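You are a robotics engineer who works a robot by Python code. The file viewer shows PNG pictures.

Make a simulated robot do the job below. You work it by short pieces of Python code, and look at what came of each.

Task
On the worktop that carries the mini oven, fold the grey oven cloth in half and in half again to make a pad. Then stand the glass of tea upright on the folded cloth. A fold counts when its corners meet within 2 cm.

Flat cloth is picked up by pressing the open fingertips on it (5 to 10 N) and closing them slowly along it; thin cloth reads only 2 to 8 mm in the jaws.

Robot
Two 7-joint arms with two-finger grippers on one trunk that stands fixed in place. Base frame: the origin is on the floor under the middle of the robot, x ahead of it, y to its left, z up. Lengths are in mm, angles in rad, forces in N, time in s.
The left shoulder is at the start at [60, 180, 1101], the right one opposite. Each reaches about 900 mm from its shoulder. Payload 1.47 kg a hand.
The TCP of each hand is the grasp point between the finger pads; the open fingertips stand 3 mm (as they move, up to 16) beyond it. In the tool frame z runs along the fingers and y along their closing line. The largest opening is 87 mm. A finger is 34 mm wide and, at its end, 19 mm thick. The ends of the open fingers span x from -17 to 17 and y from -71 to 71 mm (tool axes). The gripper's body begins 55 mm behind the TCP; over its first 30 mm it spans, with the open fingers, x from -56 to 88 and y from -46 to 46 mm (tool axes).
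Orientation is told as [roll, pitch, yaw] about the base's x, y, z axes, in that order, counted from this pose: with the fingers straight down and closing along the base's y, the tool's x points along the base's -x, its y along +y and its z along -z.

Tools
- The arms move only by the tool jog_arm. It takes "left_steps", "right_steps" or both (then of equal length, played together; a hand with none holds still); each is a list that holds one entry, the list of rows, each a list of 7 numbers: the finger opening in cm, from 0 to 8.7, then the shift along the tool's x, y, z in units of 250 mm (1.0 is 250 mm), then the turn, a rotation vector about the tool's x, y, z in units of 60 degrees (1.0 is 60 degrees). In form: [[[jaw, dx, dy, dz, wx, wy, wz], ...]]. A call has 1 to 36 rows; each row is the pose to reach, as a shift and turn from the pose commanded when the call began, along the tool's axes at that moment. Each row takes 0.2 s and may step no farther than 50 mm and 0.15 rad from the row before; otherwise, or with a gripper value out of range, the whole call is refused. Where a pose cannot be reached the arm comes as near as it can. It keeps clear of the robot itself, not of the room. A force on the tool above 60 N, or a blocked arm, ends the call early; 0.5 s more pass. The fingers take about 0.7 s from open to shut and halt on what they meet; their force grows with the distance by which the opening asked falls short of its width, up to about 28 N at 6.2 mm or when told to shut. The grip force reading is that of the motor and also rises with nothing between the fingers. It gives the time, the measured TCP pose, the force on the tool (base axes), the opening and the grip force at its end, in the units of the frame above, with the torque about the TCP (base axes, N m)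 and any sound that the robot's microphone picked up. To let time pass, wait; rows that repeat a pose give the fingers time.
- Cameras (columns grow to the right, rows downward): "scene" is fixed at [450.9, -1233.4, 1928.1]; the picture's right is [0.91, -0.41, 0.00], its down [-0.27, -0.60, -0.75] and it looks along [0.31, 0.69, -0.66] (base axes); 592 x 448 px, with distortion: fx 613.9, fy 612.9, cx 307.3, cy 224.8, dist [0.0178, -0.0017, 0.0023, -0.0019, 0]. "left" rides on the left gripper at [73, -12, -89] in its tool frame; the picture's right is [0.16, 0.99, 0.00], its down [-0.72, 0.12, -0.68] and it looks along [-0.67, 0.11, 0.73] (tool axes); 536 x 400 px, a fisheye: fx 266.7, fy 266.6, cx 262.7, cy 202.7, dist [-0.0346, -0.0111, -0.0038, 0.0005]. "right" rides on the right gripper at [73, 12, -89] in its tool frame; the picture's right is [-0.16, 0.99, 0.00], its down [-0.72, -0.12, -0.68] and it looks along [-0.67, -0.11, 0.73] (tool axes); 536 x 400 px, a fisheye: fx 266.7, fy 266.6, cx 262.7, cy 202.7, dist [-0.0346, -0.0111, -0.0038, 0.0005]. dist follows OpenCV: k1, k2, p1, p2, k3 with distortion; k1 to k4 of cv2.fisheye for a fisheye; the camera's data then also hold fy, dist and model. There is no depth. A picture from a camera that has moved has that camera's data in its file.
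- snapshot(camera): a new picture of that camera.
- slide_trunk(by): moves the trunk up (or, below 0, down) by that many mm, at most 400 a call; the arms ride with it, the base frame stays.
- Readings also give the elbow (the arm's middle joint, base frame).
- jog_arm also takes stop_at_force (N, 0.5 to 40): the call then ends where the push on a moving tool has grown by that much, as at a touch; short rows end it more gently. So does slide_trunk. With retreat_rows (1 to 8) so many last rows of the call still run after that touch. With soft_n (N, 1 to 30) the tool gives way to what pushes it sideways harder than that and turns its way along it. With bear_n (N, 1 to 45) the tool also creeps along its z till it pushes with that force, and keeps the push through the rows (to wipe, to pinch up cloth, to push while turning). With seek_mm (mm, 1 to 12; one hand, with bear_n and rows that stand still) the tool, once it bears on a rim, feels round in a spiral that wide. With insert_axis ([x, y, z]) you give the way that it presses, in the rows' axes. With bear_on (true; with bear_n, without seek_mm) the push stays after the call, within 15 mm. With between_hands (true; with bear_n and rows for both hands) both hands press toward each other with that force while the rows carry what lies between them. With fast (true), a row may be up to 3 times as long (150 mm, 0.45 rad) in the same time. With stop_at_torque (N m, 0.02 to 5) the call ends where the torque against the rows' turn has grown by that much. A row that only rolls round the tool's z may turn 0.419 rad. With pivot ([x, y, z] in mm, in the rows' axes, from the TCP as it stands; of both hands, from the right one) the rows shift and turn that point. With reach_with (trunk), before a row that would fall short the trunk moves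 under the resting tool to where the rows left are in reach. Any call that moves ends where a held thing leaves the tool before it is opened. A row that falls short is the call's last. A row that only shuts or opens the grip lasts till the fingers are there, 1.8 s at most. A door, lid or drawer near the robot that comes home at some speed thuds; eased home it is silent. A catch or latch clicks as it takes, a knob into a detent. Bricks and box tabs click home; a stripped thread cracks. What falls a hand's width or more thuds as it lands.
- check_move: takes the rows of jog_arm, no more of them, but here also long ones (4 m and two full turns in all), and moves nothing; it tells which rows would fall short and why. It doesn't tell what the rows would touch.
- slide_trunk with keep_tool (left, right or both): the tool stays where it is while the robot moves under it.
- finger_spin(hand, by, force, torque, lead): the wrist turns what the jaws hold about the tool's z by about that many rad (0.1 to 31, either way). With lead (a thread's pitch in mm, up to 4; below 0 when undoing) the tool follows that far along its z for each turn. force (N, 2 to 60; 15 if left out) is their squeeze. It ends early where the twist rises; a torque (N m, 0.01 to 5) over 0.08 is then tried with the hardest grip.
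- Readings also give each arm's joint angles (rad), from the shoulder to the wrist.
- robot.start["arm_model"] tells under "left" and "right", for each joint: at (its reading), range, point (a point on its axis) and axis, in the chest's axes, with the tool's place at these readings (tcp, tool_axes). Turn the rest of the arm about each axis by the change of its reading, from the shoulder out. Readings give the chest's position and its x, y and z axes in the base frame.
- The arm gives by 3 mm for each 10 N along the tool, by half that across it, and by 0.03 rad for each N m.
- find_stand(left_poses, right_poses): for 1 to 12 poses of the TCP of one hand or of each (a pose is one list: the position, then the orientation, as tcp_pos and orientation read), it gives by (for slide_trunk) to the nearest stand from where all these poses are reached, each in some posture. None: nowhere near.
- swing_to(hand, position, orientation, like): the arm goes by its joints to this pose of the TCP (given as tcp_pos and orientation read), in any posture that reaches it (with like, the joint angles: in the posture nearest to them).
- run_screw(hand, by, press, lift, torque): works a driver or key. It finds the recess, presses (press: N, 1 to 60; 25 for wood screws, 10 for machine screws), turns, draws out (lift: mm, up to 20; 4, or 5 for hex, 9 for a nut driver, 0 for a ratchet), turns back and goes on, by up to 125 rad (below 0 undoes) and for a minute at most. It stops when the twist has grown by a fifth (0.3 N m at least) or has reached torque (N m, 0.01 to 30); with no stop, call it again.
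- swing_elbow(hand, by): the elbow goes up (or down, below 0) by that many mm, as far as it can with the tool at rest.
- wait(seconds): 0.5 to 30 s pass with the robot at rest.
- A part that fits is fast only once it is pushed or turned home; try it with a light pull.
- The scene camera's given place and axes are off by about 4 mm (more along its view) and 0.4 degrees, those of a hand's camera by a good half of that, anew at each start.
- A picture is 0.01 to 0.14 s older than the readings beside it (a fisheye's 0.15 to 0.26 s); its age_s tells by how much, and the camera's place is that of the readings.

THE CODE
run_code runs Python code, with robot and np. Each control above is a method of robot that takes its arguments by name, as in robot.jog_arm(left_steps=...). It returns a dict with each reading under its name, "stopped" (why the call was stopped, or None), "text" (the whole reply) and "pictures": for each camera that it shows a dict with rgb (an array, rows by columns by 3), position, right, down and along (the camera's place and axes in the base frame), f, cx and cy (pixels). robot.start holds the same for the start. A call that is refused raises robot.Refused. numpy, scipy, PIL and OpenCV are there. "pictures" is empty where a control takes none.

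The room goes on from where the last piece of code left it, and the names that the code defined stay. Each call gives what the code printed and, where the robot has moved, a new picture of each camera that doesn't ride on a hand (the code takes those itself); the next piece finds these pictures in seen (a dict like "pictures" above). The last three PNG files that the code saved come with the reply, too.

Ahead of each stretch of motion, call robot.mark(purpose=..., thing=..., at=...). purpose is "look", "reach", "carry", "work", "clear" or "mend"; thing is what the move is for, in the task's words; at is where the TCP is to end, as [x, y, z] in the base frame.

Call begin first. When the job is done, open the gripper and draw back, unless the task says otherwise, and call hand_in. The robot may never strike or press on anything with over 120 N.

Request:
begin()

```text
The code runs in /workdir/runs/start0.
t: 0.0
left_tcp_pos: [444.6, 136.7, 1102.1]
left_orientation: [-0.001, 0.0, -0.001]
left_force: [-0.3, -0.2, -0.3]
left_torque: [0.0, 0.0, 0.02]
left_finger_gap: 86.8
left_gripper_force: 0.0
left_joint angles: [-0.267, 0.211, 0.003, 2.035, -0.396, 1.03, 0.501]
left_elbow: [168.8, 269.1, 1437.0]
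right_tcp_pos: [444.9, -294.7, 1088.3]
right_orientation: [0.0, -0.001, -0.002]
right_force: [0.1, 0.6, 0.4]
right_torque: [0.03, -0.02, 0.03]
right_finger_gap: 86.8
right_gripper_force: 0.1
right_joint angles: [-0.024, 0.129, -0.154, 2.007, -0.393, 0.997, 0.084]
right_elbow: [141.8, -306.9, 1434.3]
trunk travel left (down, up): [-100.0, 130.0]
chest position: [29.0, -0.5, 1100.6]
chest axes: [[1.0, 0.0, 0.0], [0.0, 1.0, 0.0], [0.0, 0.0, 1.0]]
at 0 s; pictures: scene
```

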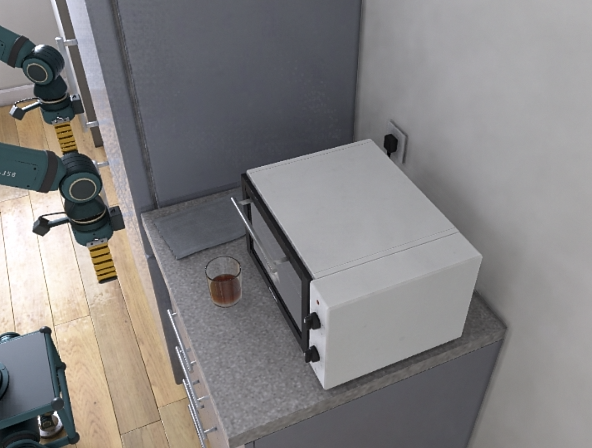

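```python
import numpy as np, cv2, os
from PIL import Image
print(robot.start.keys())
print(robot.start['text'])
print(robot.start['arm_model'])
S0=robot.start['pictures']['scene']
print({k:v for k,v in S0.items() if k!='rgb'})
def save(p,name,scale=2,crop=None):
    im=p['rgb'] if isinstance(p,dict) else p
    if crop: im=im[crop[1]:crop[3],crop[0]:crop[2]]
    im=cv2.resize(im,None,fx=scale,fy=scale,interpolation=cv2.INTER_CUBIC)
    Image.fromarray(im).save(name)
save(S0,'s0.png',5,(120,160,340,340))
L0=robot.snapshot(camera='left'); R0=robot.snapshot(camera='right')
print(L0.keys(), L0['text'])
L0=L0['pictures']['left'];R0=R0['pictures']['right']
print({k:v for k,v in L0.items() if k!='rgb'})
save(L0,'l0.png');save(R0,'r0.png')
```

```text
dict_keys(['stopped', 'text', 't', 'left_tcp_pos', 'left_orientation', 'left_force', 'left_torque', 'left_finger_gap', 'left_gripper_force', 'left_joint angles', 'left_elbow', 'right_tcp_pos', 'right_orientation', 'right_force', 'right_torque', 'right_finger_gap', 'right_gripper_force', 'right_joint angles', 'right_elbow', 'trunk travel left (down, up)', 'chest position', 'chest axes', 'pictures', 'arm_model'])
t: 0.0
left_tcp_pos: [444.6, 136.7, 1102.1]
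left_orientation: [-0.001, 0.0, -0.001]
left_force: [-0.3, -0.2, -0.3]
left_torque: [0.0, 0.0, 0.02]
left_finger_gap: 86.8
left_gripper_force: 0.0
left_joint angles: [-0.267, 0.211, 0.003, 2.035, -0.396, 1.03, 0.501]
left_elbow: [168.8, 269.1, 1437.0]
right_tcp_pos: [444.9, -294.7, 1088.3]
right_orientation: [0.0, -0.001, -0.002]
right_force: [0.1, 0.6, 0.4]
right_torque: [0.03, -0.02, 0.03]
right_finger_gap: 86.8
right_gripper_force: 0.1
right_joint angles: [-0.024, 0.129, -0.154, 2.007, -0.393, 0.997, 0.084]
right_elbow: [141.8, -306.9, 1434.3]
trunk travel left (down, up): [-100.0, 130.0]
chest position: [29.0, -0.5, 1100.6]
chest axes: [[1.0, 0.0, 0.0], [0.0, 1.0, 0.0], [0.0, 0.0, 1.0]]
{'left': {'at': [-0.26721, 0.21153, 0.00436, 2.03436, -0.39671, 1.02974, 0.50056], 'range': [[-2.25147, 2.25147], [-1.46608, 2.05949], [-2.56563, 2.56563], [0.03491, 2.56563], [-2.86234, 2.86234], [-2.00713, 2.00713], [-3.00197, 3.00197]], 'point': [[30.0, 122.9, -155.6], [30.0, 179.7, 0.0], [52.1, 210.6, 102.4], [139.1, 270.8, 337.2], [242.5, 230.7, 311.5], [414.3, 136.7, 193.8], [414.3, 136.7, 123.8]], 'axis': [[0.0, 0.3429, 0.9394], [0.2641, 0.906, -0.3307], [-0.2025, -0.2832, -0.9375], [0.2681, 0.9047, -0.3312], [-0.752, 0.4114, 0.5151], [0.48, 0.8773, 0.0], [0.0, 0.0, 1.0]], 'slides': [False, False, False, False, False, False, False], 'tcp': [414.3, 136.7, 1.4], 'tool_axes': [[-1.0, 0.0001, 0.0], [0.0001, 1.0, 0.0], [0.0, 0.0, -1.0]]}, 'right': {'at': [-0.02409, 0.12881, -0.15429, 2.00713, -0.39252, 0.99728, 0.08465], 'range': [[-2.25147, 2.25147], [-1.46608, 2.05949], [-2.56563, 2.56563], [0.03491, 2.56563], [-2.86234, 2.86234], [-2.00713, 2.00713], [-3.00197, 3.00197]], 'point': [[30.0, -122.9, -155.6], [30.0, -179.7, 0.0], [44.0, -216.5, 101.9], [113.7, -305.4, 333.3], [223.6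, -310.4, 304.1], [414.8, -294.2, 180.1], [414.8, -294.2, 110.1]], 'axis': [[0.0, 0.3429, -0.9394], [-0.024, 0.9391, 0.3428], [0.1284, -0.3372, 0.9327], [0.1287, 0.9381, 0.3214], [0.837, 0.0711, -0.5426], [-0.0846, 0.9964, 0.0002], [0.0, 0.0002, -1.0]], 'slides': [False, False, False, False, False, False, False], 'tcp': [414.8, -294.2, -12.3], 'tool_axes': [[-1.0, 0.0, 0.0], [0.0, 1.0, 0.0002], [0.0, 0.0002, -1.0]]}}
{'position': array([  450.9, -1233.4,  1928.1]), 'right': array([ 0.9109, -0.4126,  0.    ]), 'down': array([-0.2716, -0.5997, -0.7527]), 'along': array([ 0.3105,  0.6857, -0.6583]), 'f': 613.9, 'cx': 307.3, 'cy': 224.8, 'fy': 612.9, 'dist': array([ 0.0178, -0.0017,  0.0023, -0.0019,  0.    ]), 'model': 'radial', 'age_s': 0.026}
dict_keys(['stopped', 'text', 'taken', 'pictures']) taken
{'position': array([ 370.2,  126.7, 1191.4]), 'right': array([-1.583e-01,  9.873e-01,  6.000e-04]), 'down': array([0.7246, 0.1158, 0.6793]), 'along': array([ 0.6707,  0.108 , -0.7338]), 'f': 266.7, 'cx': 262.7, 'cy': 202.7, 'fy': 266.6, 'dist': array([-0.0346, -0.0111, -0.0038,  0.0005]), 'model': 'fisheye', 'age_s': 0.184}
at 0 s; pictures: s0.png, l0.png, r0.png
```

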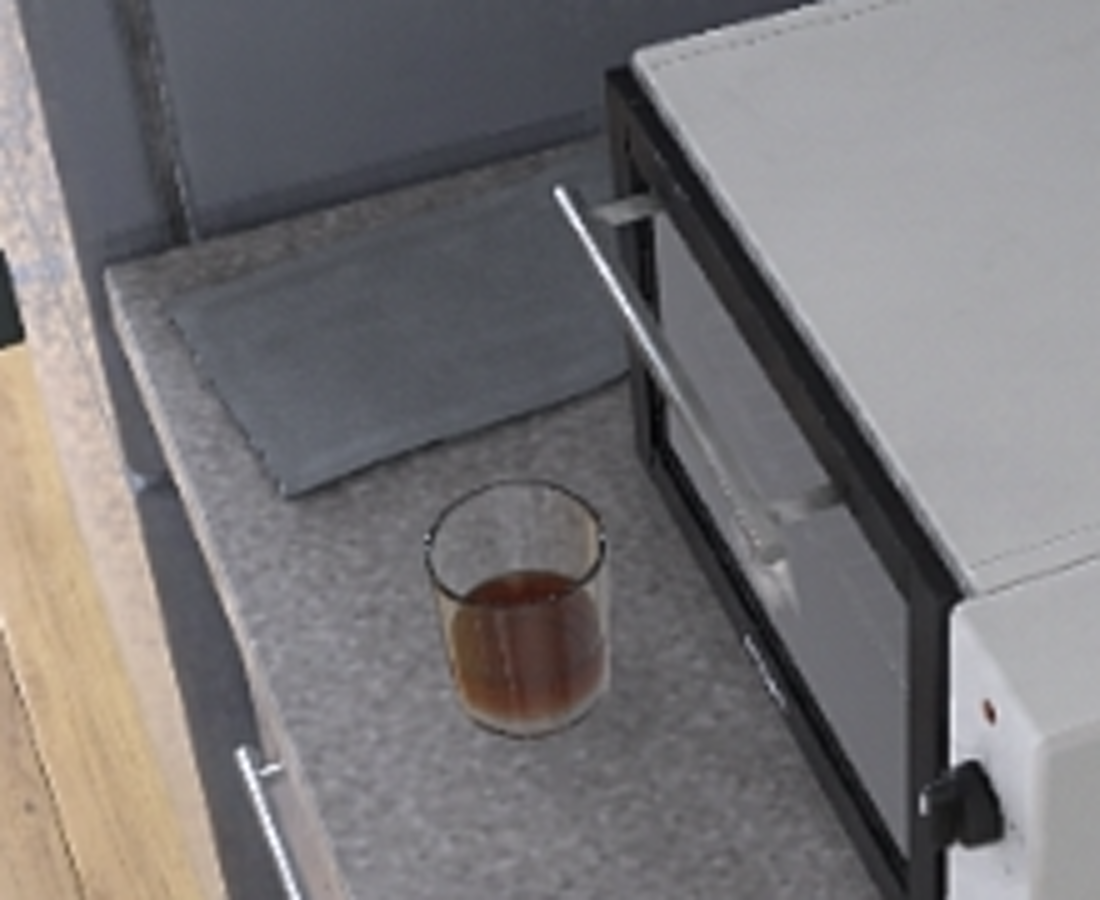

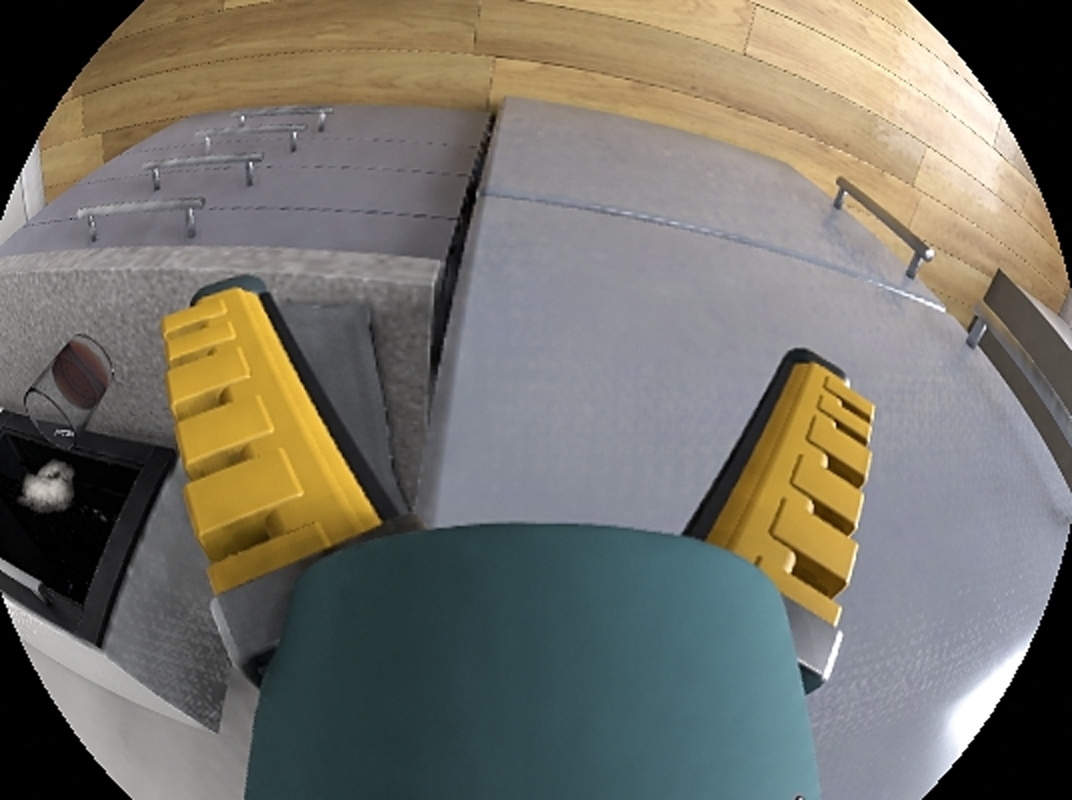

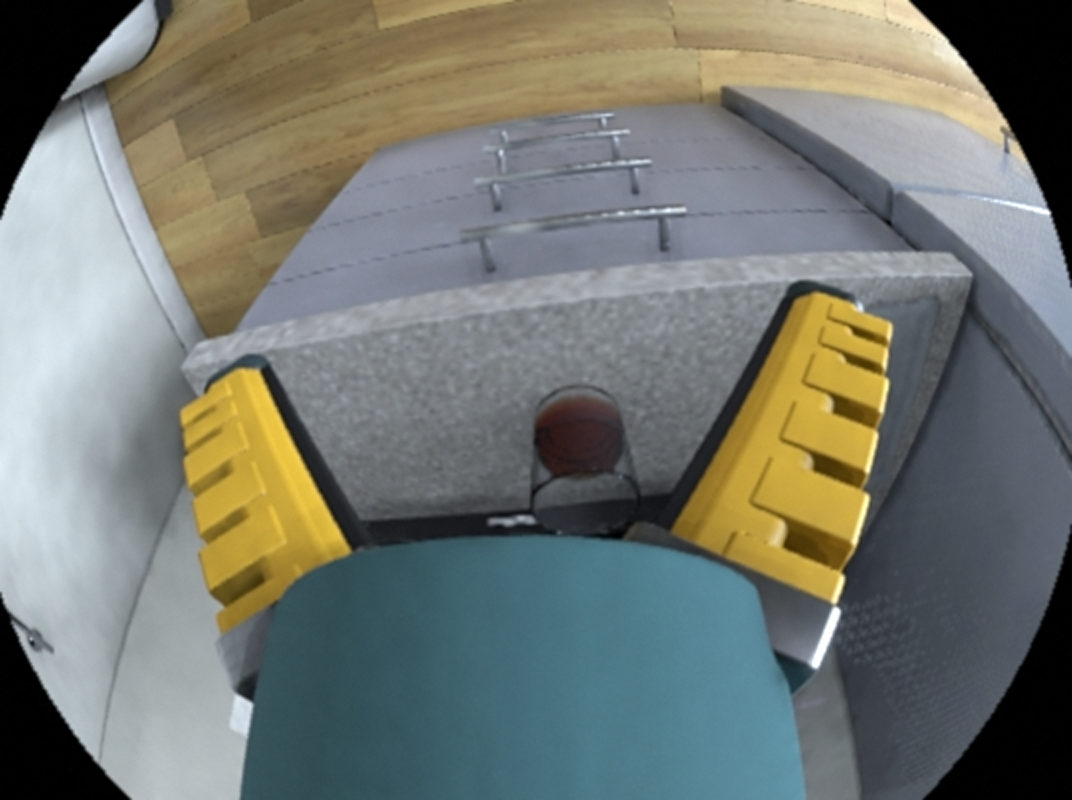

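```python
from scipy.spatial.transform import Rotation as Rot
def K(p): return np.array([[p['f'],0,p['cx']],[0,p.get('fy',p['f']),p['cy']],[0,0,1.]])
def Rm(p): return np.array([p['right'],p['down'],p['along']])
def ray(p,uv):
    a=np.array([[uv]],float)
    if p['model']=='fisheye':
        d=np.array(p['dist']); x=(uv[0]-p['cx'])/p['f']; y=(uv[1]-p['cy'])/p['fy']
        rd=np.hypot(x,y); th=rd
        for _ in range(20):
            t2=th*th
            f=th*(1+d[0]*t2+d[1]*t2**2+d[2]*t2**3+d[3]*t2**4)-rd
            df=1+3*d[0]*t2+5*d[1]*t2**2+7*d[2]*t2**3+9*d[3]*t2**4
            th-=f/df
        v=np.array([np.sin(th)*x/max(rd,1e-9),np.sin(th)*y/max(rd,1e-9),np.cos(th)])
    else:
        n=cv2.undistortPoints(a,K(p),np.array(p['dist']))[0,0]; v=np.array([n[0],n[1],1.])
    v=Rm(p).T@v
    return np.array(p['position'],float), v/np.linalg.norm(v)
def proj(p,X):
    X=np.atleast_2d(np.array(X,float)); c=(X-p['position'])@Rm(p).T
    if p['model']=='fisheye':
        d=p['dist']; r=np.hypot(c[:,0],c[:,1]); th=np.arctan2(r,c[:,2]); t2=th*th
        rd=th*(1+d[0]*t2+d[1]*t2**2+d[2]*t2**3+d[3]*t2**4)
        return np.stack([p['cx']+p['f']*rd*c[:,0]/np.maximum(r,1e-9),p['cy']+p['fy']*rd*c[:,1]/np.maximum(r,1e-9)],1)
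    return cv2.projectPoints(c,np.zeros(3),np.zeros(3),K(p),np.array(p['dist']))[0][:,0]
def onz(p,uv,z):
    o,v=ray(p,uv); return o+v*(z-o[2])/v[2]
def tri(*obs):
    A=np.zeros((3,3));b=np.zeros(3);rs=[ray(p,uv) for p,uv in obs]
    for o,v in rs:
        M=np.eye(3)-np.outer(v,v);A+=M;b+=M@o
    X=np.linalg.solve(A,b)
    return X.round(1),[round(np.linalg.norm(np.cross(X-o,v)),1) for o,v in rs]
def grid(p,name,crop,scale=6,step=10,gain=1.0):
    im=p['rgb'][crop[1]:crop[3],crop[0]:crop[2]]
    im=np.clip(im.astype(float)*gain,0,255).astype(np.uint8)
    im=cv2.resize(im,None,fx=scale,fy=scale,interpolation=cv2.INTER_CUBIC).copy()
    for u in range((crop[0]//step+1)*step,crop[2],step):
        x=int((u-crop[0]+.5)*scale); cv2.line(im,(x,0),(x,8),(255,255,0),1)
        if u%(2*step)==0: cv2.putText(im,str(u),(x-12,20),0,0.4,(255,255,0),1)
    for v in range((crop[1]//step+1)*step,crop[3],step):
        y=int((v-crop[1]+.5)*scale); cv2.line(im,(0,y),(8,y),(255,255,0),1)
        if v%(2*step)==0: cv2.putText(im,str(v),(10,y+4),0,0.4,(255,255,0),1)
    Image.fromarray(im).save(name)
grid(L0,'a.png',(0,100,260,380),4,gain=1.3)
grid(R0,'b.png',(240,100,520,300),4,gain=1.3)
grid(S0,'c.png',(120,120,530,448),3)
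```

```text
at 0 s; pictures: a.png, b.png, c.png
```

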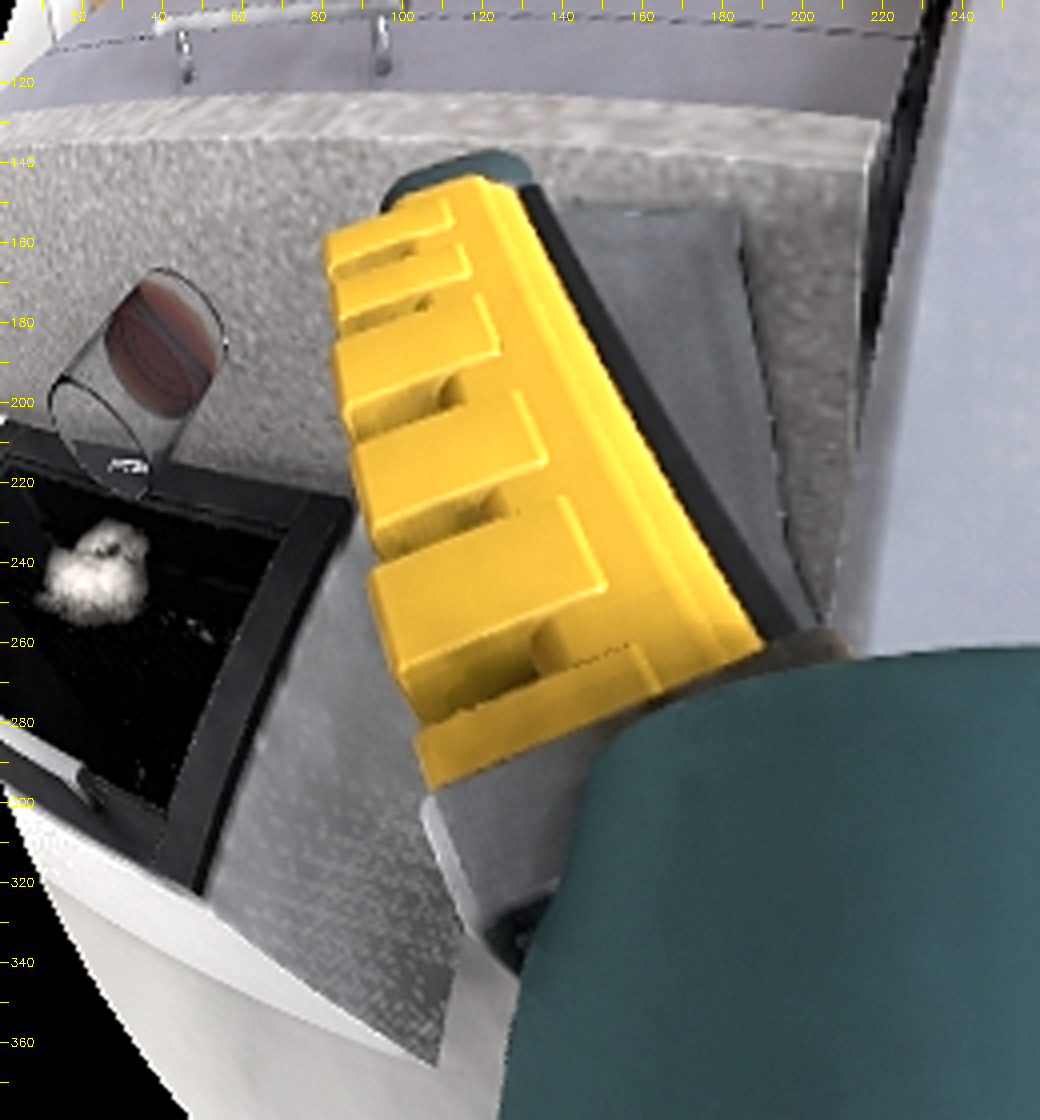

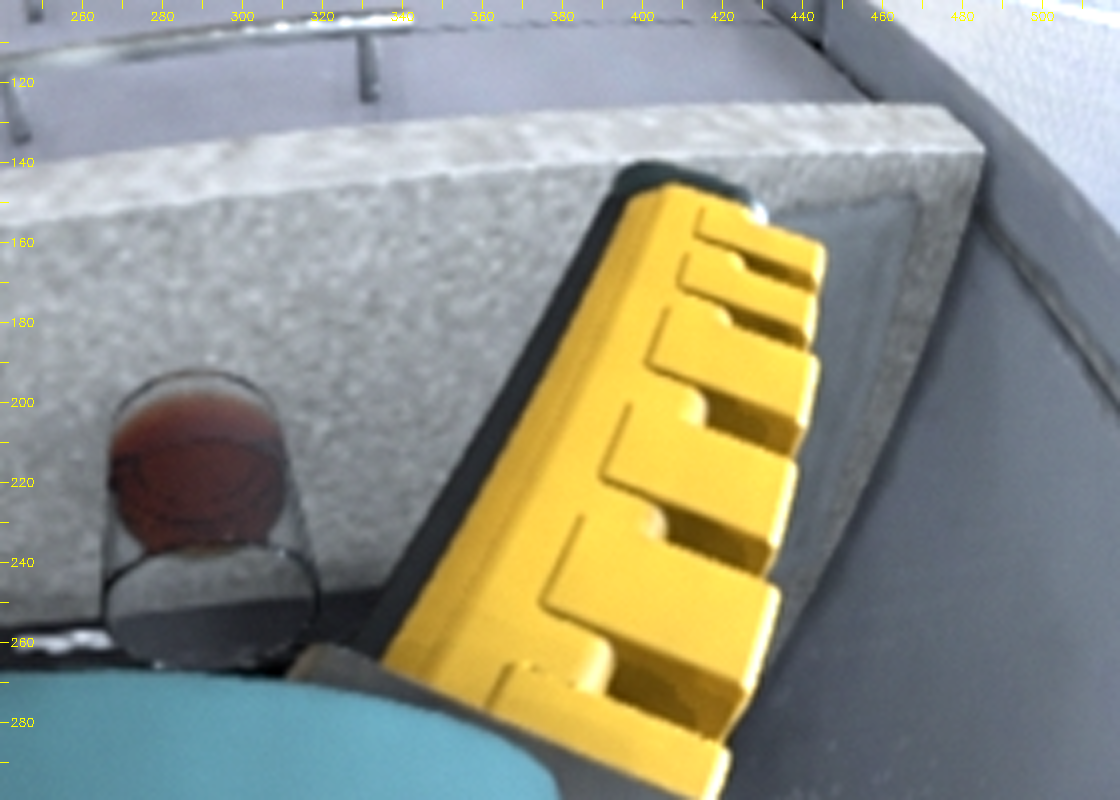

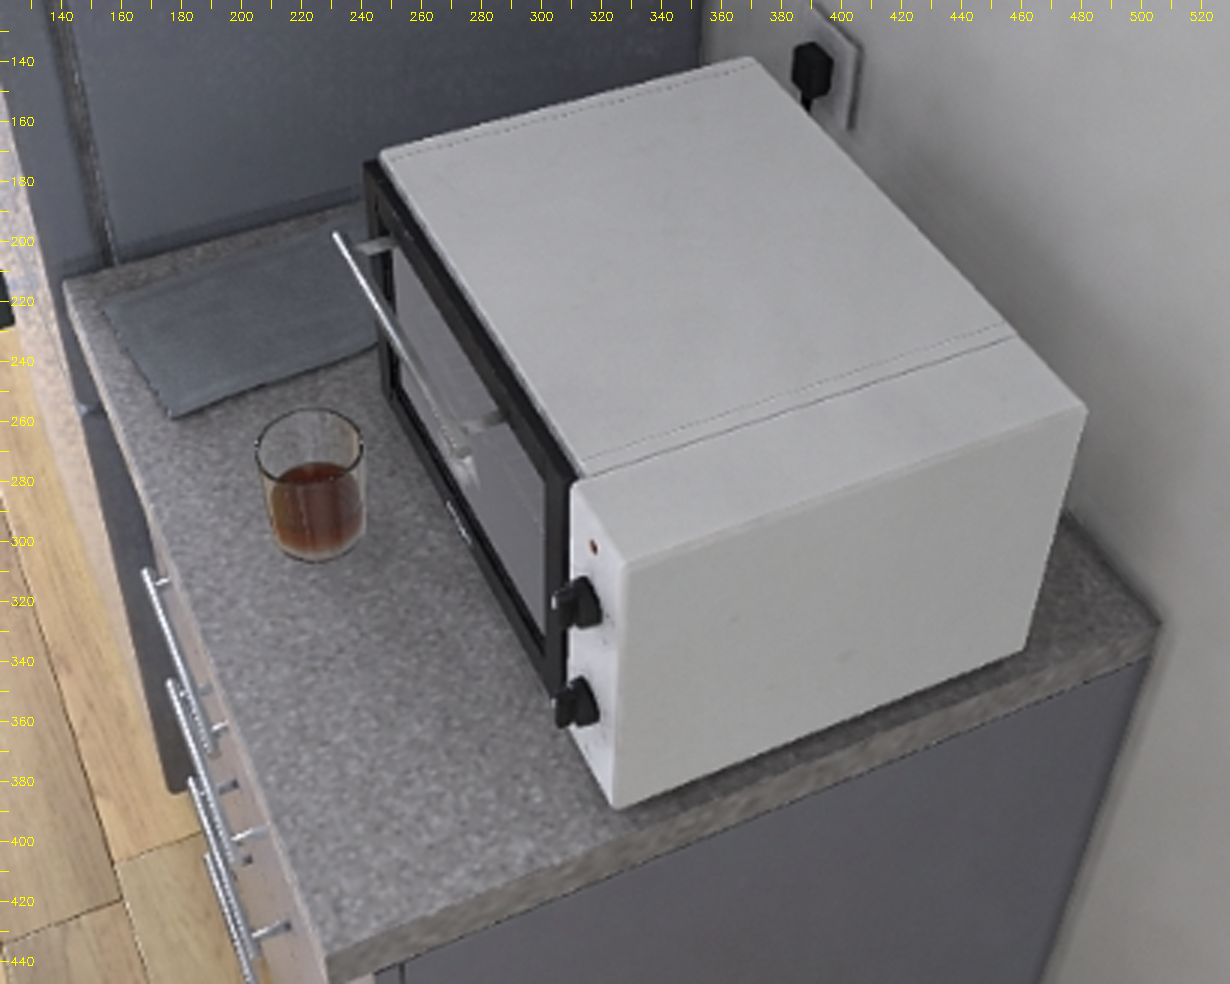

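```python
print('corner',tri((S0,(140.6,213.2)),(L0,(216,141.5)),(R0,(485,137.3))))
print('cloth FL',tri((S0,(153.3,221)),(L0,(184,151.2)),(R0,(469,148))))
print('worktop FR',tri((S0,(229.5,438.5)),(R0,(91,186))))
print('oven top front left',tri((S0,(246,170)),(L0,(50,324))))
print('oven top back left',tri((S0,(370,138.5)),(L0,(108.5,365.5))))
print('glass rim',tri((S0,(222.3,267.7)),(L0,(24,208.5)),(R0,(292,250.5))))
print('glass base',tri((S0,(225,295)),(L0,(44,181)),(R0,(289,209))))
for z in (850,860):
  print(z)
  for n,uv in dict(c=(140.6,213.2),FL=(153.3,221),FR=(177,258.5),edgeR=(245,235),edgeL=(240,192),wFR=(229.5,438.5),wBR=(506,327)).items(): print(n,onz(S0,uv,z).round())
```

```text
corner (array([564.5,  90.5, 865.3]), [np.float64(6.9), np.float64(1.8), np.float64(6.8)])
cloth FL (array([585.4,  44.7, 868. ]), [np.float64(5.2), np.float64(2.3), np.float64(3.9)])
worktop FR (array([ 567.3, -622.3,  866.8]), [np.float64(1.0), np.float64(1.0)])
oven top front left (array([ 779.5, -175.9, 1121.2]), [np.float64(5.7), np.float64(5.7)])
oven top back left (array([1093.7, -174.4, 1119.6]), [np.float64(4.4), np.float64(4.4)])
glass rim (array([ 674.4, -283.6,  955.3]), [np.float64(6.9), np.float64(2.9), np.float64(6.6)])
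glass base (array([ 674.2, -283.2,  870.5]), [np.float64(3.8), np.float64(2.7), np.float64(5.2)])
850
c [566. 121. 850.]
FL [590.  74. 850.]
FR [609. -93. 850.]
edgeR [794. -80. 850.]
edgeL [844.  98. 850.]
wFR [ 570. -612.  850.]
wBR [1221. -610.  850.]
860
c [565. 108. 860.]
FL [589.  62. 860.]
FR [ 608. -103.  860.]
edgeR [791. -91. 860.]
edgeL [840.  85. 860.]
wFR [ 569. -618.  860.]
wBR [1214. -616.  860.]
at 0 s; pictures: none, as the robot has not moved
```

```python
ZW=868
print(onz(L0,(206,254),ZW),onz(L0,(192.5,207),ZW),onz(L0,(184,151.2),ZW),onz(R0,(433,256),ZW),onz(L0,(207,252),ZW))
print('fridge side', onz(L0,(214,210),ZW),onz(L0,(209,250),ZW), onz(S0,(200,197.5),ZW), onz(R0,(460,215),ZW))
RD=np.diag([-1.,1,-1])
def o2R(o): return Rot.from_euler('xyz',o).as_matrix()@RD
def R2o(R): return Rot.from_matrix(R@RD).as_euler('xyz')
AM=robot.start['arm_model']
def fk(hand,q,chest=(29.5,-0.5,1100.6),full=False):
    m=AM[hand]; T=np.eye(4); pts=[]
    for i in range(7):
        a=np.array(m['axis'][i]);a=a/np.linalg.norm(a);p=np.array(m['point'][i])
        pts.append(T[:3,:3]@p+T[:3,3]+chest)
        R=Rot.from_rotvec(a*(q[i]-m['at'][i])).as_matrix()
        Ti=np.eye(4);Ti[:3,:3]=R;Ti[:3,3]=p-R@p;T=T@Ti
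    P=T[:3,:3]@np.array(m['tcp'])+T[:3,3]+chest; R=T[:3,:3]@np.array(m['tool_axes']).T
    return (P,R,np.array(pts)) if full else (P,R)
for yaw in (0,1.57,-1.57,3.14):
  for tilt in (0,15,30,45):
    R=Rot.from_euler('y',-np.radians(tilt)).as_matrix()@o2R([0,0,yaw])
    best=None
    for x in range(720,960,15):
        r=robot.find_stand(right_poses=[[x,-20,880,*R2o(R)]])
        t=r['text']
        if r.get('by') is None: break
        best=(x,r.get('by'))
    print(yaw,tilt,best)
print(r)
```

```text
[828.63411781  80.52729728 868.        ] [694.83204443  56.51507406 868.        ] [582.76230573  44.69364546 868.        ] [898.23510285  60.4166837  868.        ] [820.99780312  82.68288863 868.        ]
fridge side [695.8593697   94.42104603 868.        ] [813.10793689  86.86590772 868.        ] [728.5278245   97.67381912 868.        ] [756.23308054  84.73774536 868.        ]
0 0 None
0 15 (750, 0.0)
0 30 (795, 0.0)
0 45 (840, -100.0)
1.57 0 None
1.57 15 (750, 0.0)
1.57 30 (795, 0.0)
1.57 45 (840, -100.0)
-1.57 0 None
-1.57 15 (750, 0.0)
-1.57 30 (795, 0.0)
-1.57 45 (840, -100.0)
3.14 0 None
3.14 15 (750, 0.0)
3.14 30 (795, 0.0)
3.14 45 (840, -100.0)
{'stopped': None, 'text': 'by: None', 'by': None, 'pictures': {}}
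at 0 s; pictures: scene
```

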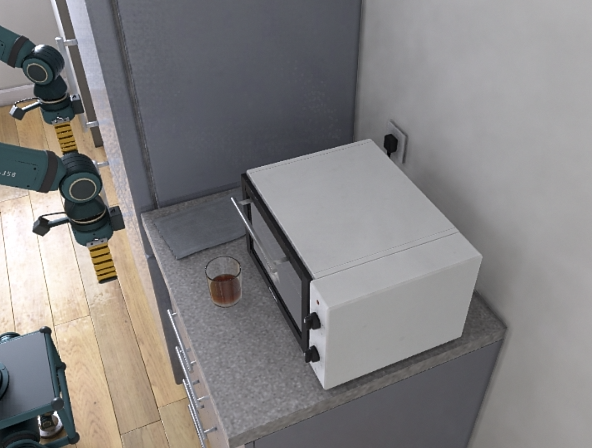

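```python
from scipy.spatial.transform import Slerp
from scipy.interpolate import PchipInterpolator
last=dict(robot.start)
cmd={h:(np.array(last[h+'_tcp_pos'],float),o2R(last[h+'_orientation'])) for h in('left','right')}
def rows_for(hand,poses):
    p0,R0=cmd[hand]; rows=[]
    for p,R,j in poses:
        rows.append([float(j)/10,*(R0.T@(np.array(p)-p0)/250).tolist(),*(Rot.from_matrix(R0.T@R).as_rotvec()/(np.pi/3)).tolist()])
    return rows
def path(hand,wps,j0,vmax=40,wmax=0.13,n=None,ease=True):
    # smooth path through waypoints [(p,R,jaw)], from the commanded pose
    p0,R0=cmd[hand]
    P=np.array([p0]+[np.array(w[0],float) for w in wps]); Rs=[R0]+[w[1] for w in wps]; J=[j0]+[w[2] for w in wps]
    seg=[max(np.linalg.norm(P[i+1]-P[i])/vmax,Rot.from_matrix(Rs[i].T@Rs[i+1]).magnitude()/wmax,1e-3) for i in range(len(wps))]
    s=np.r_[0,np.cumsum(seg)]
    fp=PchipInterpolator(s,P) ; sl=Slerp(s,Rot.from_matrix(np.array(Rs)))
    if n is None: n=int(np.ceil(s[-1]*(1.25 if ease else 1)))+ (1 if ease else 0)
    t=np.arange(1,n+1)/n
    if ease:
        a=0.2; u=np.where(t<a,t*t/(2*a),np.where(t>1-a,1-a-(1-t)**2/(2*a),t-a/2))/(1-a)
    else: u=t
    u=np.clip(u*s[-1],0,s[-1])
    return [(fp(x),sl(x).as_matrix(),float(np.interp(x,s,J))) for x in u]
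def show(r,hand='right'):
    print('stopped',r['stopped'],'t',r.get('t'),'pos',r[hand+'_tcp_pos'],'ori',r[hand+'_orientation'],'F',r[hand+'_force'],'T',r[hand+'_torque'],'gap',r[hand+'_finger_gap'],'grip',r[hand+'_gripper_force'],'q',r[hand+'_joint angles'],'elbow',r[hand+'_elbow'],'chest',r.get('chest position'))
def go(hand,poses,**kw):
    global last
    r=robot.jog_arm(**{hand+'_steps':[rows_for(hand,poses)]},**kw); last=r
    if r['stopped'] or 'bear_n' in kw or 'soft_n' in kw:
        cmd[hand]=(np.array(r[hand+'_tcp_pos'],float),o2R(r[hand+'_orientation']))
        print(r['text'])
    else:
        cmd[hand]=(np.array(poses[-1][0],float),poses[-1][1]); show(r,hand)
    return r
def chk(hand,poses): 
    r=robot.check_move(**{hand+'_steps':[rows_for(hand,poses)]}); print(r['text']); return r
def snap(c): return robot.snapshot(camera=c)['pictures'][c]
def ori(yaw,fwd=0,side=0):
    # yaw (deg) about vertical, then fingers tipped forward (+x) by fwd, then toward +y by side
    return Rot.from_euler('x',np.radians(side)).as_matrix()@Rot.from_euler('y',-np.radians(fwd)).as_matrix()@o2R([0,0,np.radians(yaw)])
ps=path('right',[((600,-36,990),ori(97),45)],87)
print(len(ps)); chk('right',ps)
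for y in (-35,-80):
  for tilt in (0,10,20,30):
    best=None
    for x in range(690,830,5):
        r=robot.find_stand(right_poses=[[x,y,890,*R2o(ori(97,tilt))]])
        if r.get('by') is None: break
        best=(x,r.get('by'))
    print(y,tilt,best)
im=cv2.resize(S0['rgb'][130:300,0:160],None,fx=6,fy=6,interpolation=cv2.INTER_CUBIC).copy()
p0,R0_=cmd['right']
for t in [(0,0,0),(73,12,-89),(88,0,-55),(-56,0,-55),(120,0,-100),(120,0,-130),(0,0,-122),(0,0,-192),(-70,0,-100)]:
    u=proj(S0,p0+R0_@np.array(t))[0]; c=(int((u[0]+.5)*6),int((u[1]-130+.5)*6)); cv2.circle(im,c,4,(255,0,0),-1); cv2.putText(im,str(t),c,0,0.45,(255,0,255),1)
Image.fromarray(im).save('a.png')
```

```text
18
every row is in reach
-35 0 (710, 0.0)
-35 10 (745, 0.0)
-35 20 (775, 0.0)
-35 30 (805, 0.0)
-80 0 (720, 0.0)
-80 10 (750, 0.0)
-80 20 (785, 0.0)
-80 30 (815, 0.0)
at 0 s; pictures: scene, a.png
```

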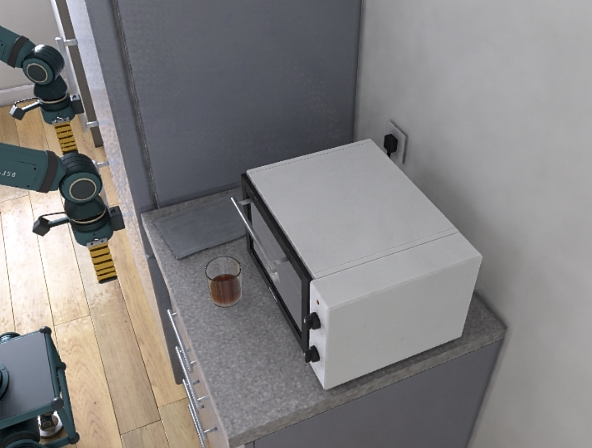

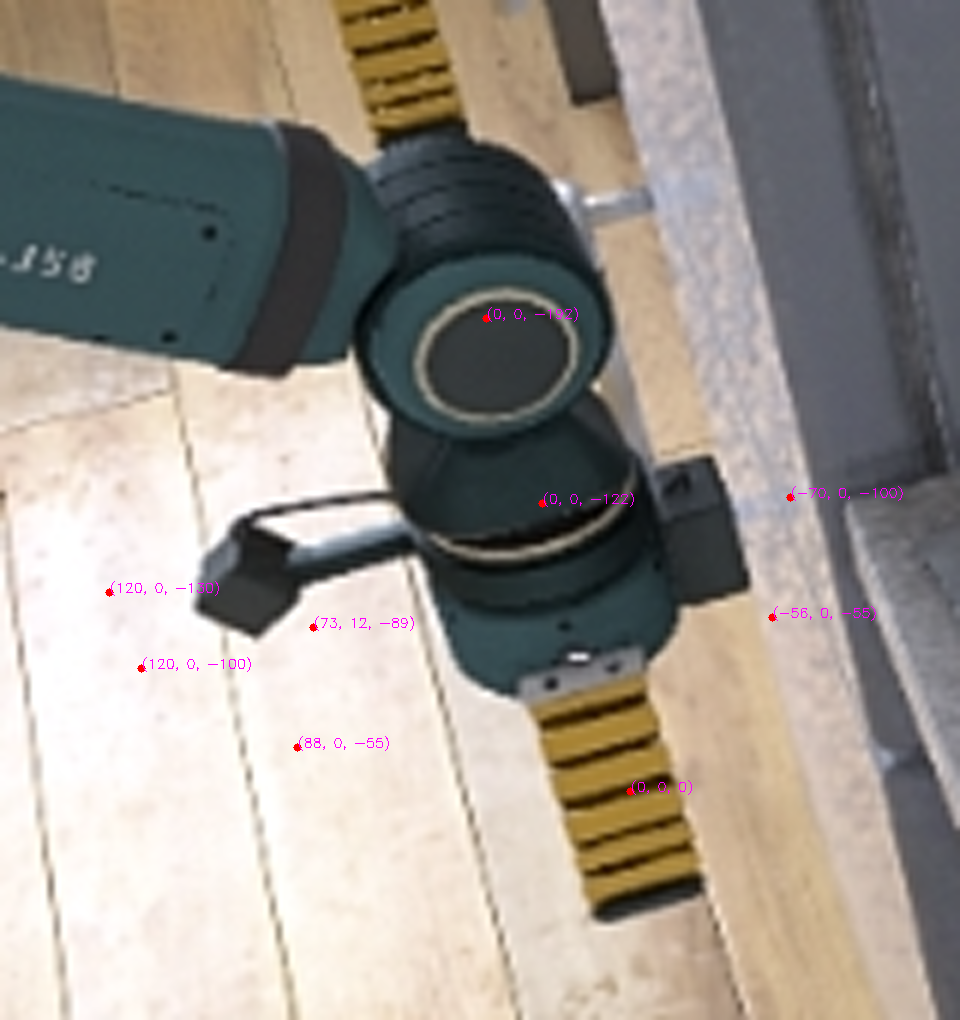

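```python
robot.mark(purpose='reach',thing='grey oven cloth',at=[600,-36,990])
r=go('right',ps)
R1=snap('right'); L1=snap('left'); S1=snap('scene')
grid(R1,'a.png',(0,0,536,400),2,20,gain=1.2)
grid(L1,'b.png',(0,0,536,400),2,20,gain=1.2)
```

```text
stopped None t 4.0 pos [599.6, -35.7, 989.9] ori [0.005, -0.004, 1.696] F [0.3, 0.2, 1.0] T [0.01, 0.02, 0.01] gap 46.8 grip 4.1 q [-0.143, 0.82, 0.227, 1.496, -0.581, 1.038, -1.033] elbow [347.9, -207.3, 1326.1] chest [29.1, -0.5, 1100.6]
at 4 s; pictures: scene, a.png, b.png
```

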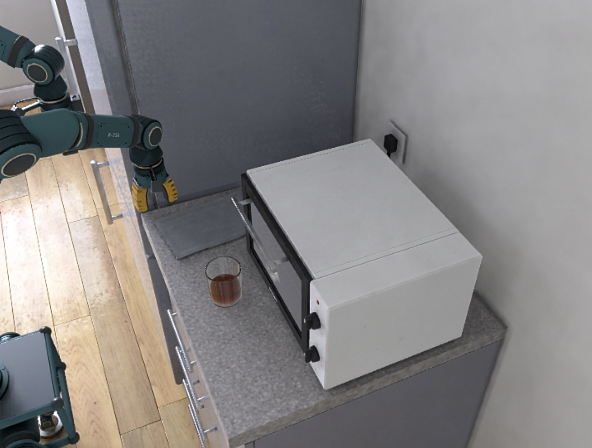

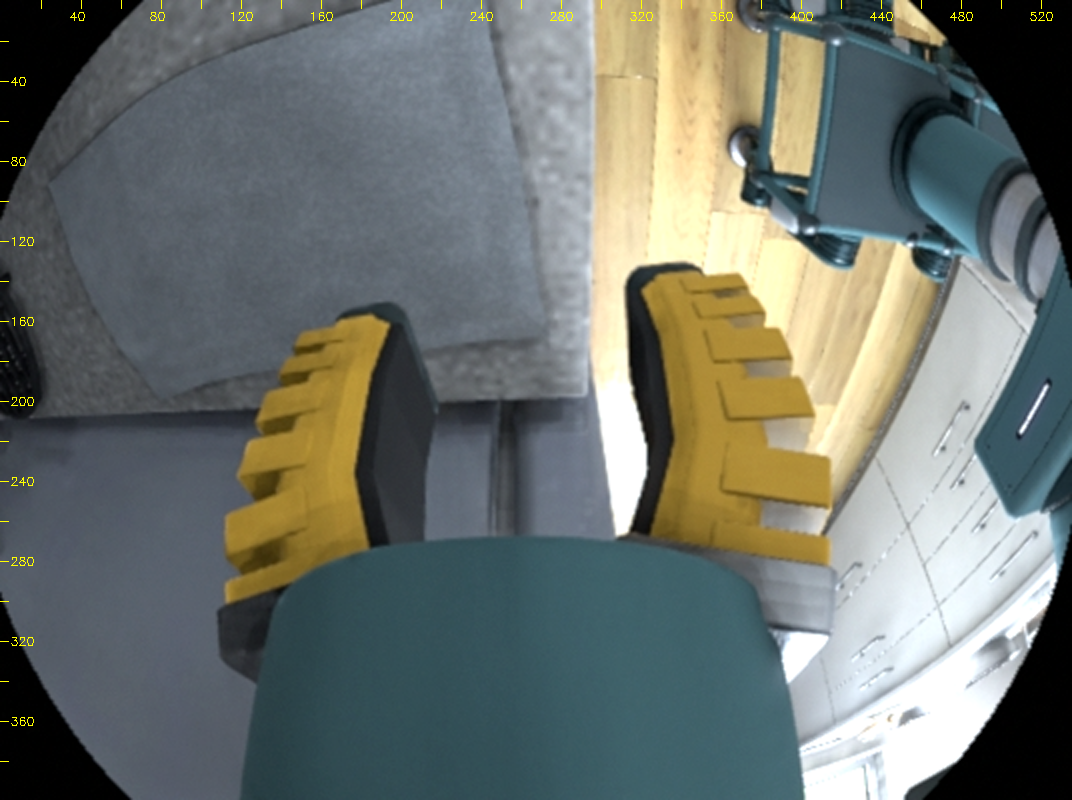

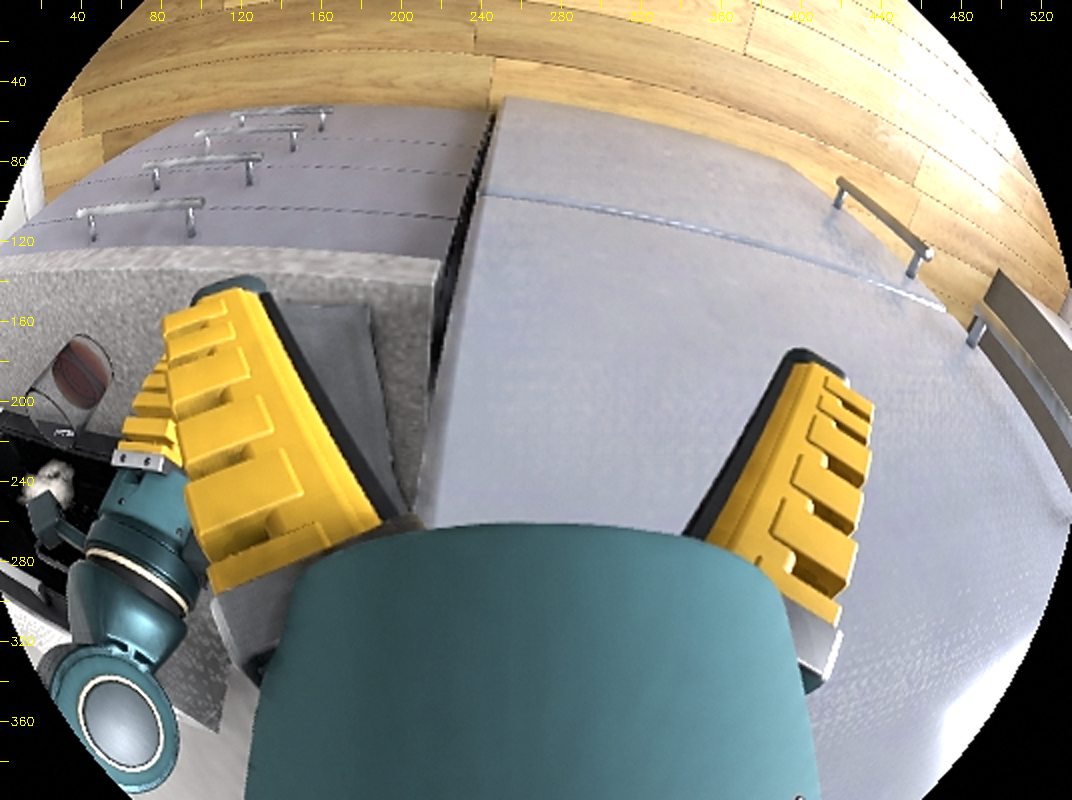

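```python
def top(p,name=None,z=868,xr=(540,940),yr=(-220,120),s=2.5,gain=1.3,marks=()):
    # top view: up = +x, left = +y
    xs=np.arange(xr[1],xr[0],-1/s); ys=np.arange(yr[1],yr[0],-1/s)
    Y,X=np.meshgrid(ys,xs); P=np.stack([X.ravel(),Y.ravel(),np.full(X.size,z,float)],1)
    uv=proj(p,P).astype(np.float32).reshape(X.shape+(2,))
    im=cv2.remap(p['rgb'],uv[...,0],uv[...,1],cv2.INTER_CUBIC)
    im=np.clip(im.astype(float)*gain,0,255).astype(np.uint8).copy()
    for x in range(int(np.ceil(xr[0]/20)*20),xr[1],20):
        r_=int((xr[1]-x)*s); cv2.putText(im,str(x),(0,r_+4),0,0.4,(255,255,0),1)
        for y in range(int(np.ceil(yr[0]/20)*20),yr[1],20): cv2.circle(im,(int((yr[1]-y)*s),r_),1,(255,255,0),-1)
    for y in range(int(np.ceil(yr[0]/20)*20),yr[1],20): cv2.putText(im,str(y),(int((yr[1]-y)*s)-14,12),0,0.4,(255,255,0),1)
    for m in marks: cv2.drawMarker(im,(int((yr[1]-m[1])*s),int((xr[1]-m[0])*s)),(255,0,0),0,10,1)
    if name: Image.fromarray(im).save(name)
    return im
top(R1,'a.png'); top(S1,'b.png',gain=1.6)
print(tri((R1,(272,168.5)),(L0,(184,151.2)),(R0,(469,148)),(S0,(153.3,221))))
print(tri((R1,(272,168.5)),(L0,(184,151.2))))
print(tri((R1,(293,198.3)),(L0,(216,141.5)),(R0,(485,137.3))))
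for uv in [(272,168.5),(24.5,91),(79.5,198.5),(243,0),(293,198.3),(296,10)]: print(onz(R1,uv,868).round(1))
```

```text
(array([587.9,  44.7, 865.6]), [np.float64(5.5), np.float64(3.2), np.float64(2.5), np.float64(6.9)])
(array([590.7,  43.5, 859.5]), [np.float64(2.3), np.float64(2.3)])
(array([568.7,  90.2, 856.1]), [np.float64(0.5), np.float64(0.7), np.float64(0.6)])
[592.6  39.2 868. ]
[861.7 -96.2 868. ]
[840.3  67.5 868. ]
[ 610.4 -119.1  868. ]
[570.6  79.1 868. ]
[ 571.7 -109.7  868. ]
at 4 s; pictures: a.png, b.png
```

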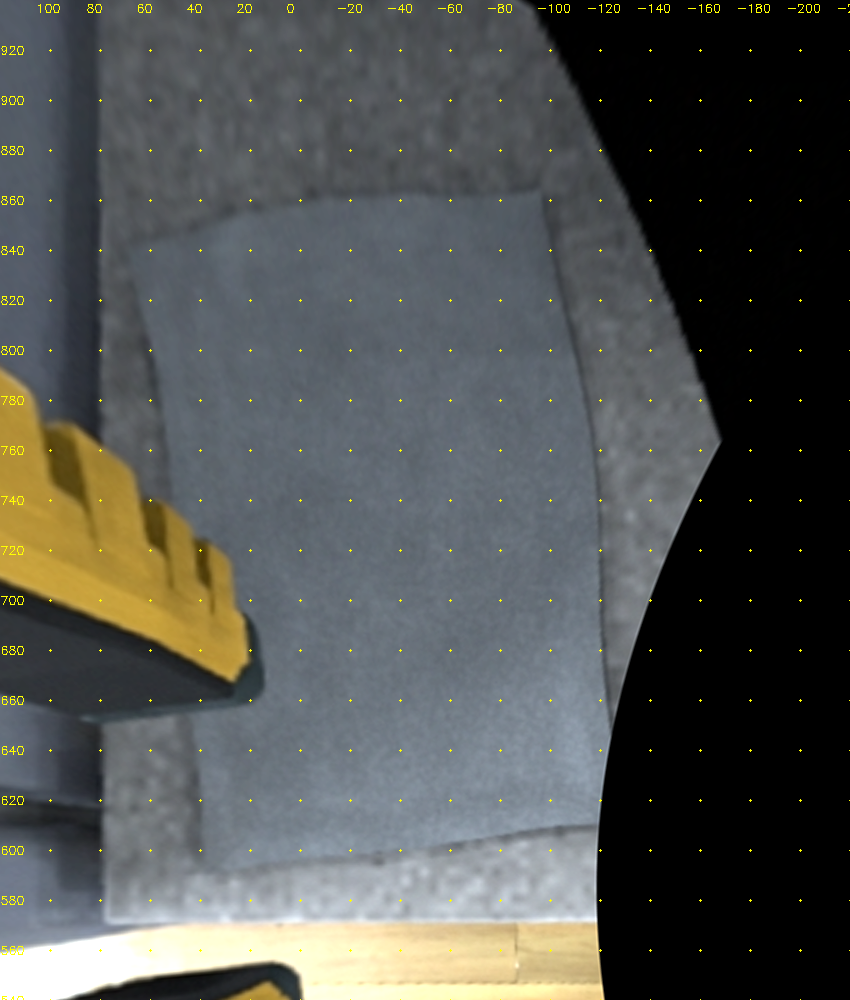

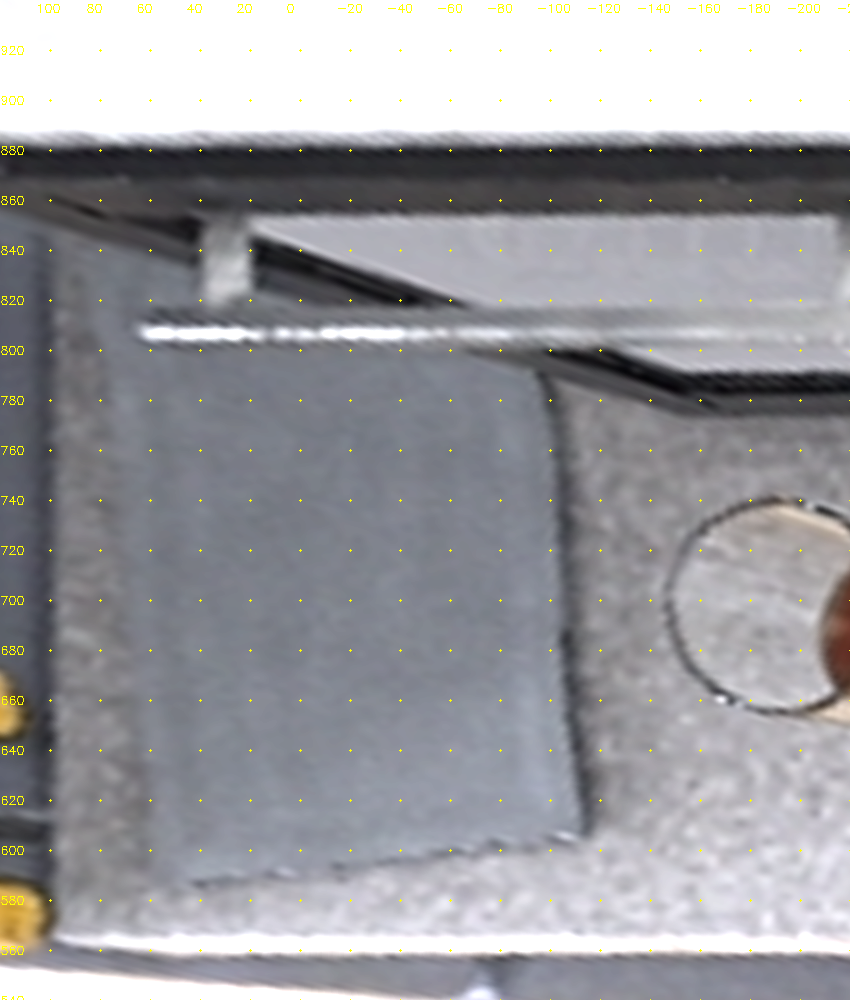

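```python
for uv in [(272,168.5),(24.5,91),(79.5,198.5),(243,0),(259,84),(293,198.3),(296,10)]: print(onz(R1,uv,858).round(1))
print(tri((L0,(24,208.5)),(R0,(292,250.5))), tri((L0,(44,181)),(R0,(289,209))))
print(onz(R0,(91,186),856))
from scipy.optimize import least_squares
pts=[(np.array([568.7,90.2,856.1]),(140.6,213.2)),(np.array([591,45.5,858]),(153.3,221)),(onz(R0,(91,186),856),(229.5,438.5)),(tri((L0,(24,208.5)),(R0,(292,250.5)))[0],(222.3,267.7))]
def corr(p,x):
    q=dict(p); R=Rot.from_rotvec(x[:3]).as_matrix()
    for k in('right','down','along'): q[k]=R@np.array(p[k])
    q['position']=np.array(p['position'])+x[3:]; return q
def res(x):
    q=corr(S0,x); return np.r_[np.concatenate([proj(q,X)[0]-uv for X,uv in pts])/0.8,x[:3]/0.007,x[3:]/4]
sol=least_squares(res,np.zeros(6),x_scale=[.01]*3+[4]*3); SX=sol.x; print(SX,res(SX).round(1))
def scene(): return corr(snap('scene'),SX)
S1c=corr(S1,SX)
for uv in [(153.3,221),(177,258.5)]: print(onz(S1c,uv,858).round(1))
top(R1,'a.png',z=858); top(S1c,'b.png',z=858,gain=1.6)
grid(R1,'c.png',(200,0,340,220),5,10,gain=1.2)
```

```text
[592.4  46.4 858. ]
[874.3 -95.4 858. ]
[851.9  76.  858. ]
[ 611.  -119.4  858. ]
[601.8 -43.5 858. ]
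[569.4  88.2 858. ]
[ 570.5 -109.5  858. ]
(array([ 679.6, -289.6,  948.2]), [np.float64(0.4), np.float64(0.4)]) (array([ 680.1, -288.1,  863. ]), [np.float64(1.0), np.float64(1.0)])
[ 573.03003075 -634.06381317  856.        ]
[-6.05722093e-03 -2.04427852e-03 -1.01003245e-04  9.20696095e-01
 -7.39854145e+00 -8.06547856e-01] [ 0.  -0.6 -0.6 -1.4  1.   0.8 -0.2  1.2 -0.9 -0.3 -0.   0.2 -1.8 -0.2]
[591.1  40.7 858. ]
[ 610.2 -122.6  858. ]
at 4 s; pictures: a.png, b.png, c.png
```

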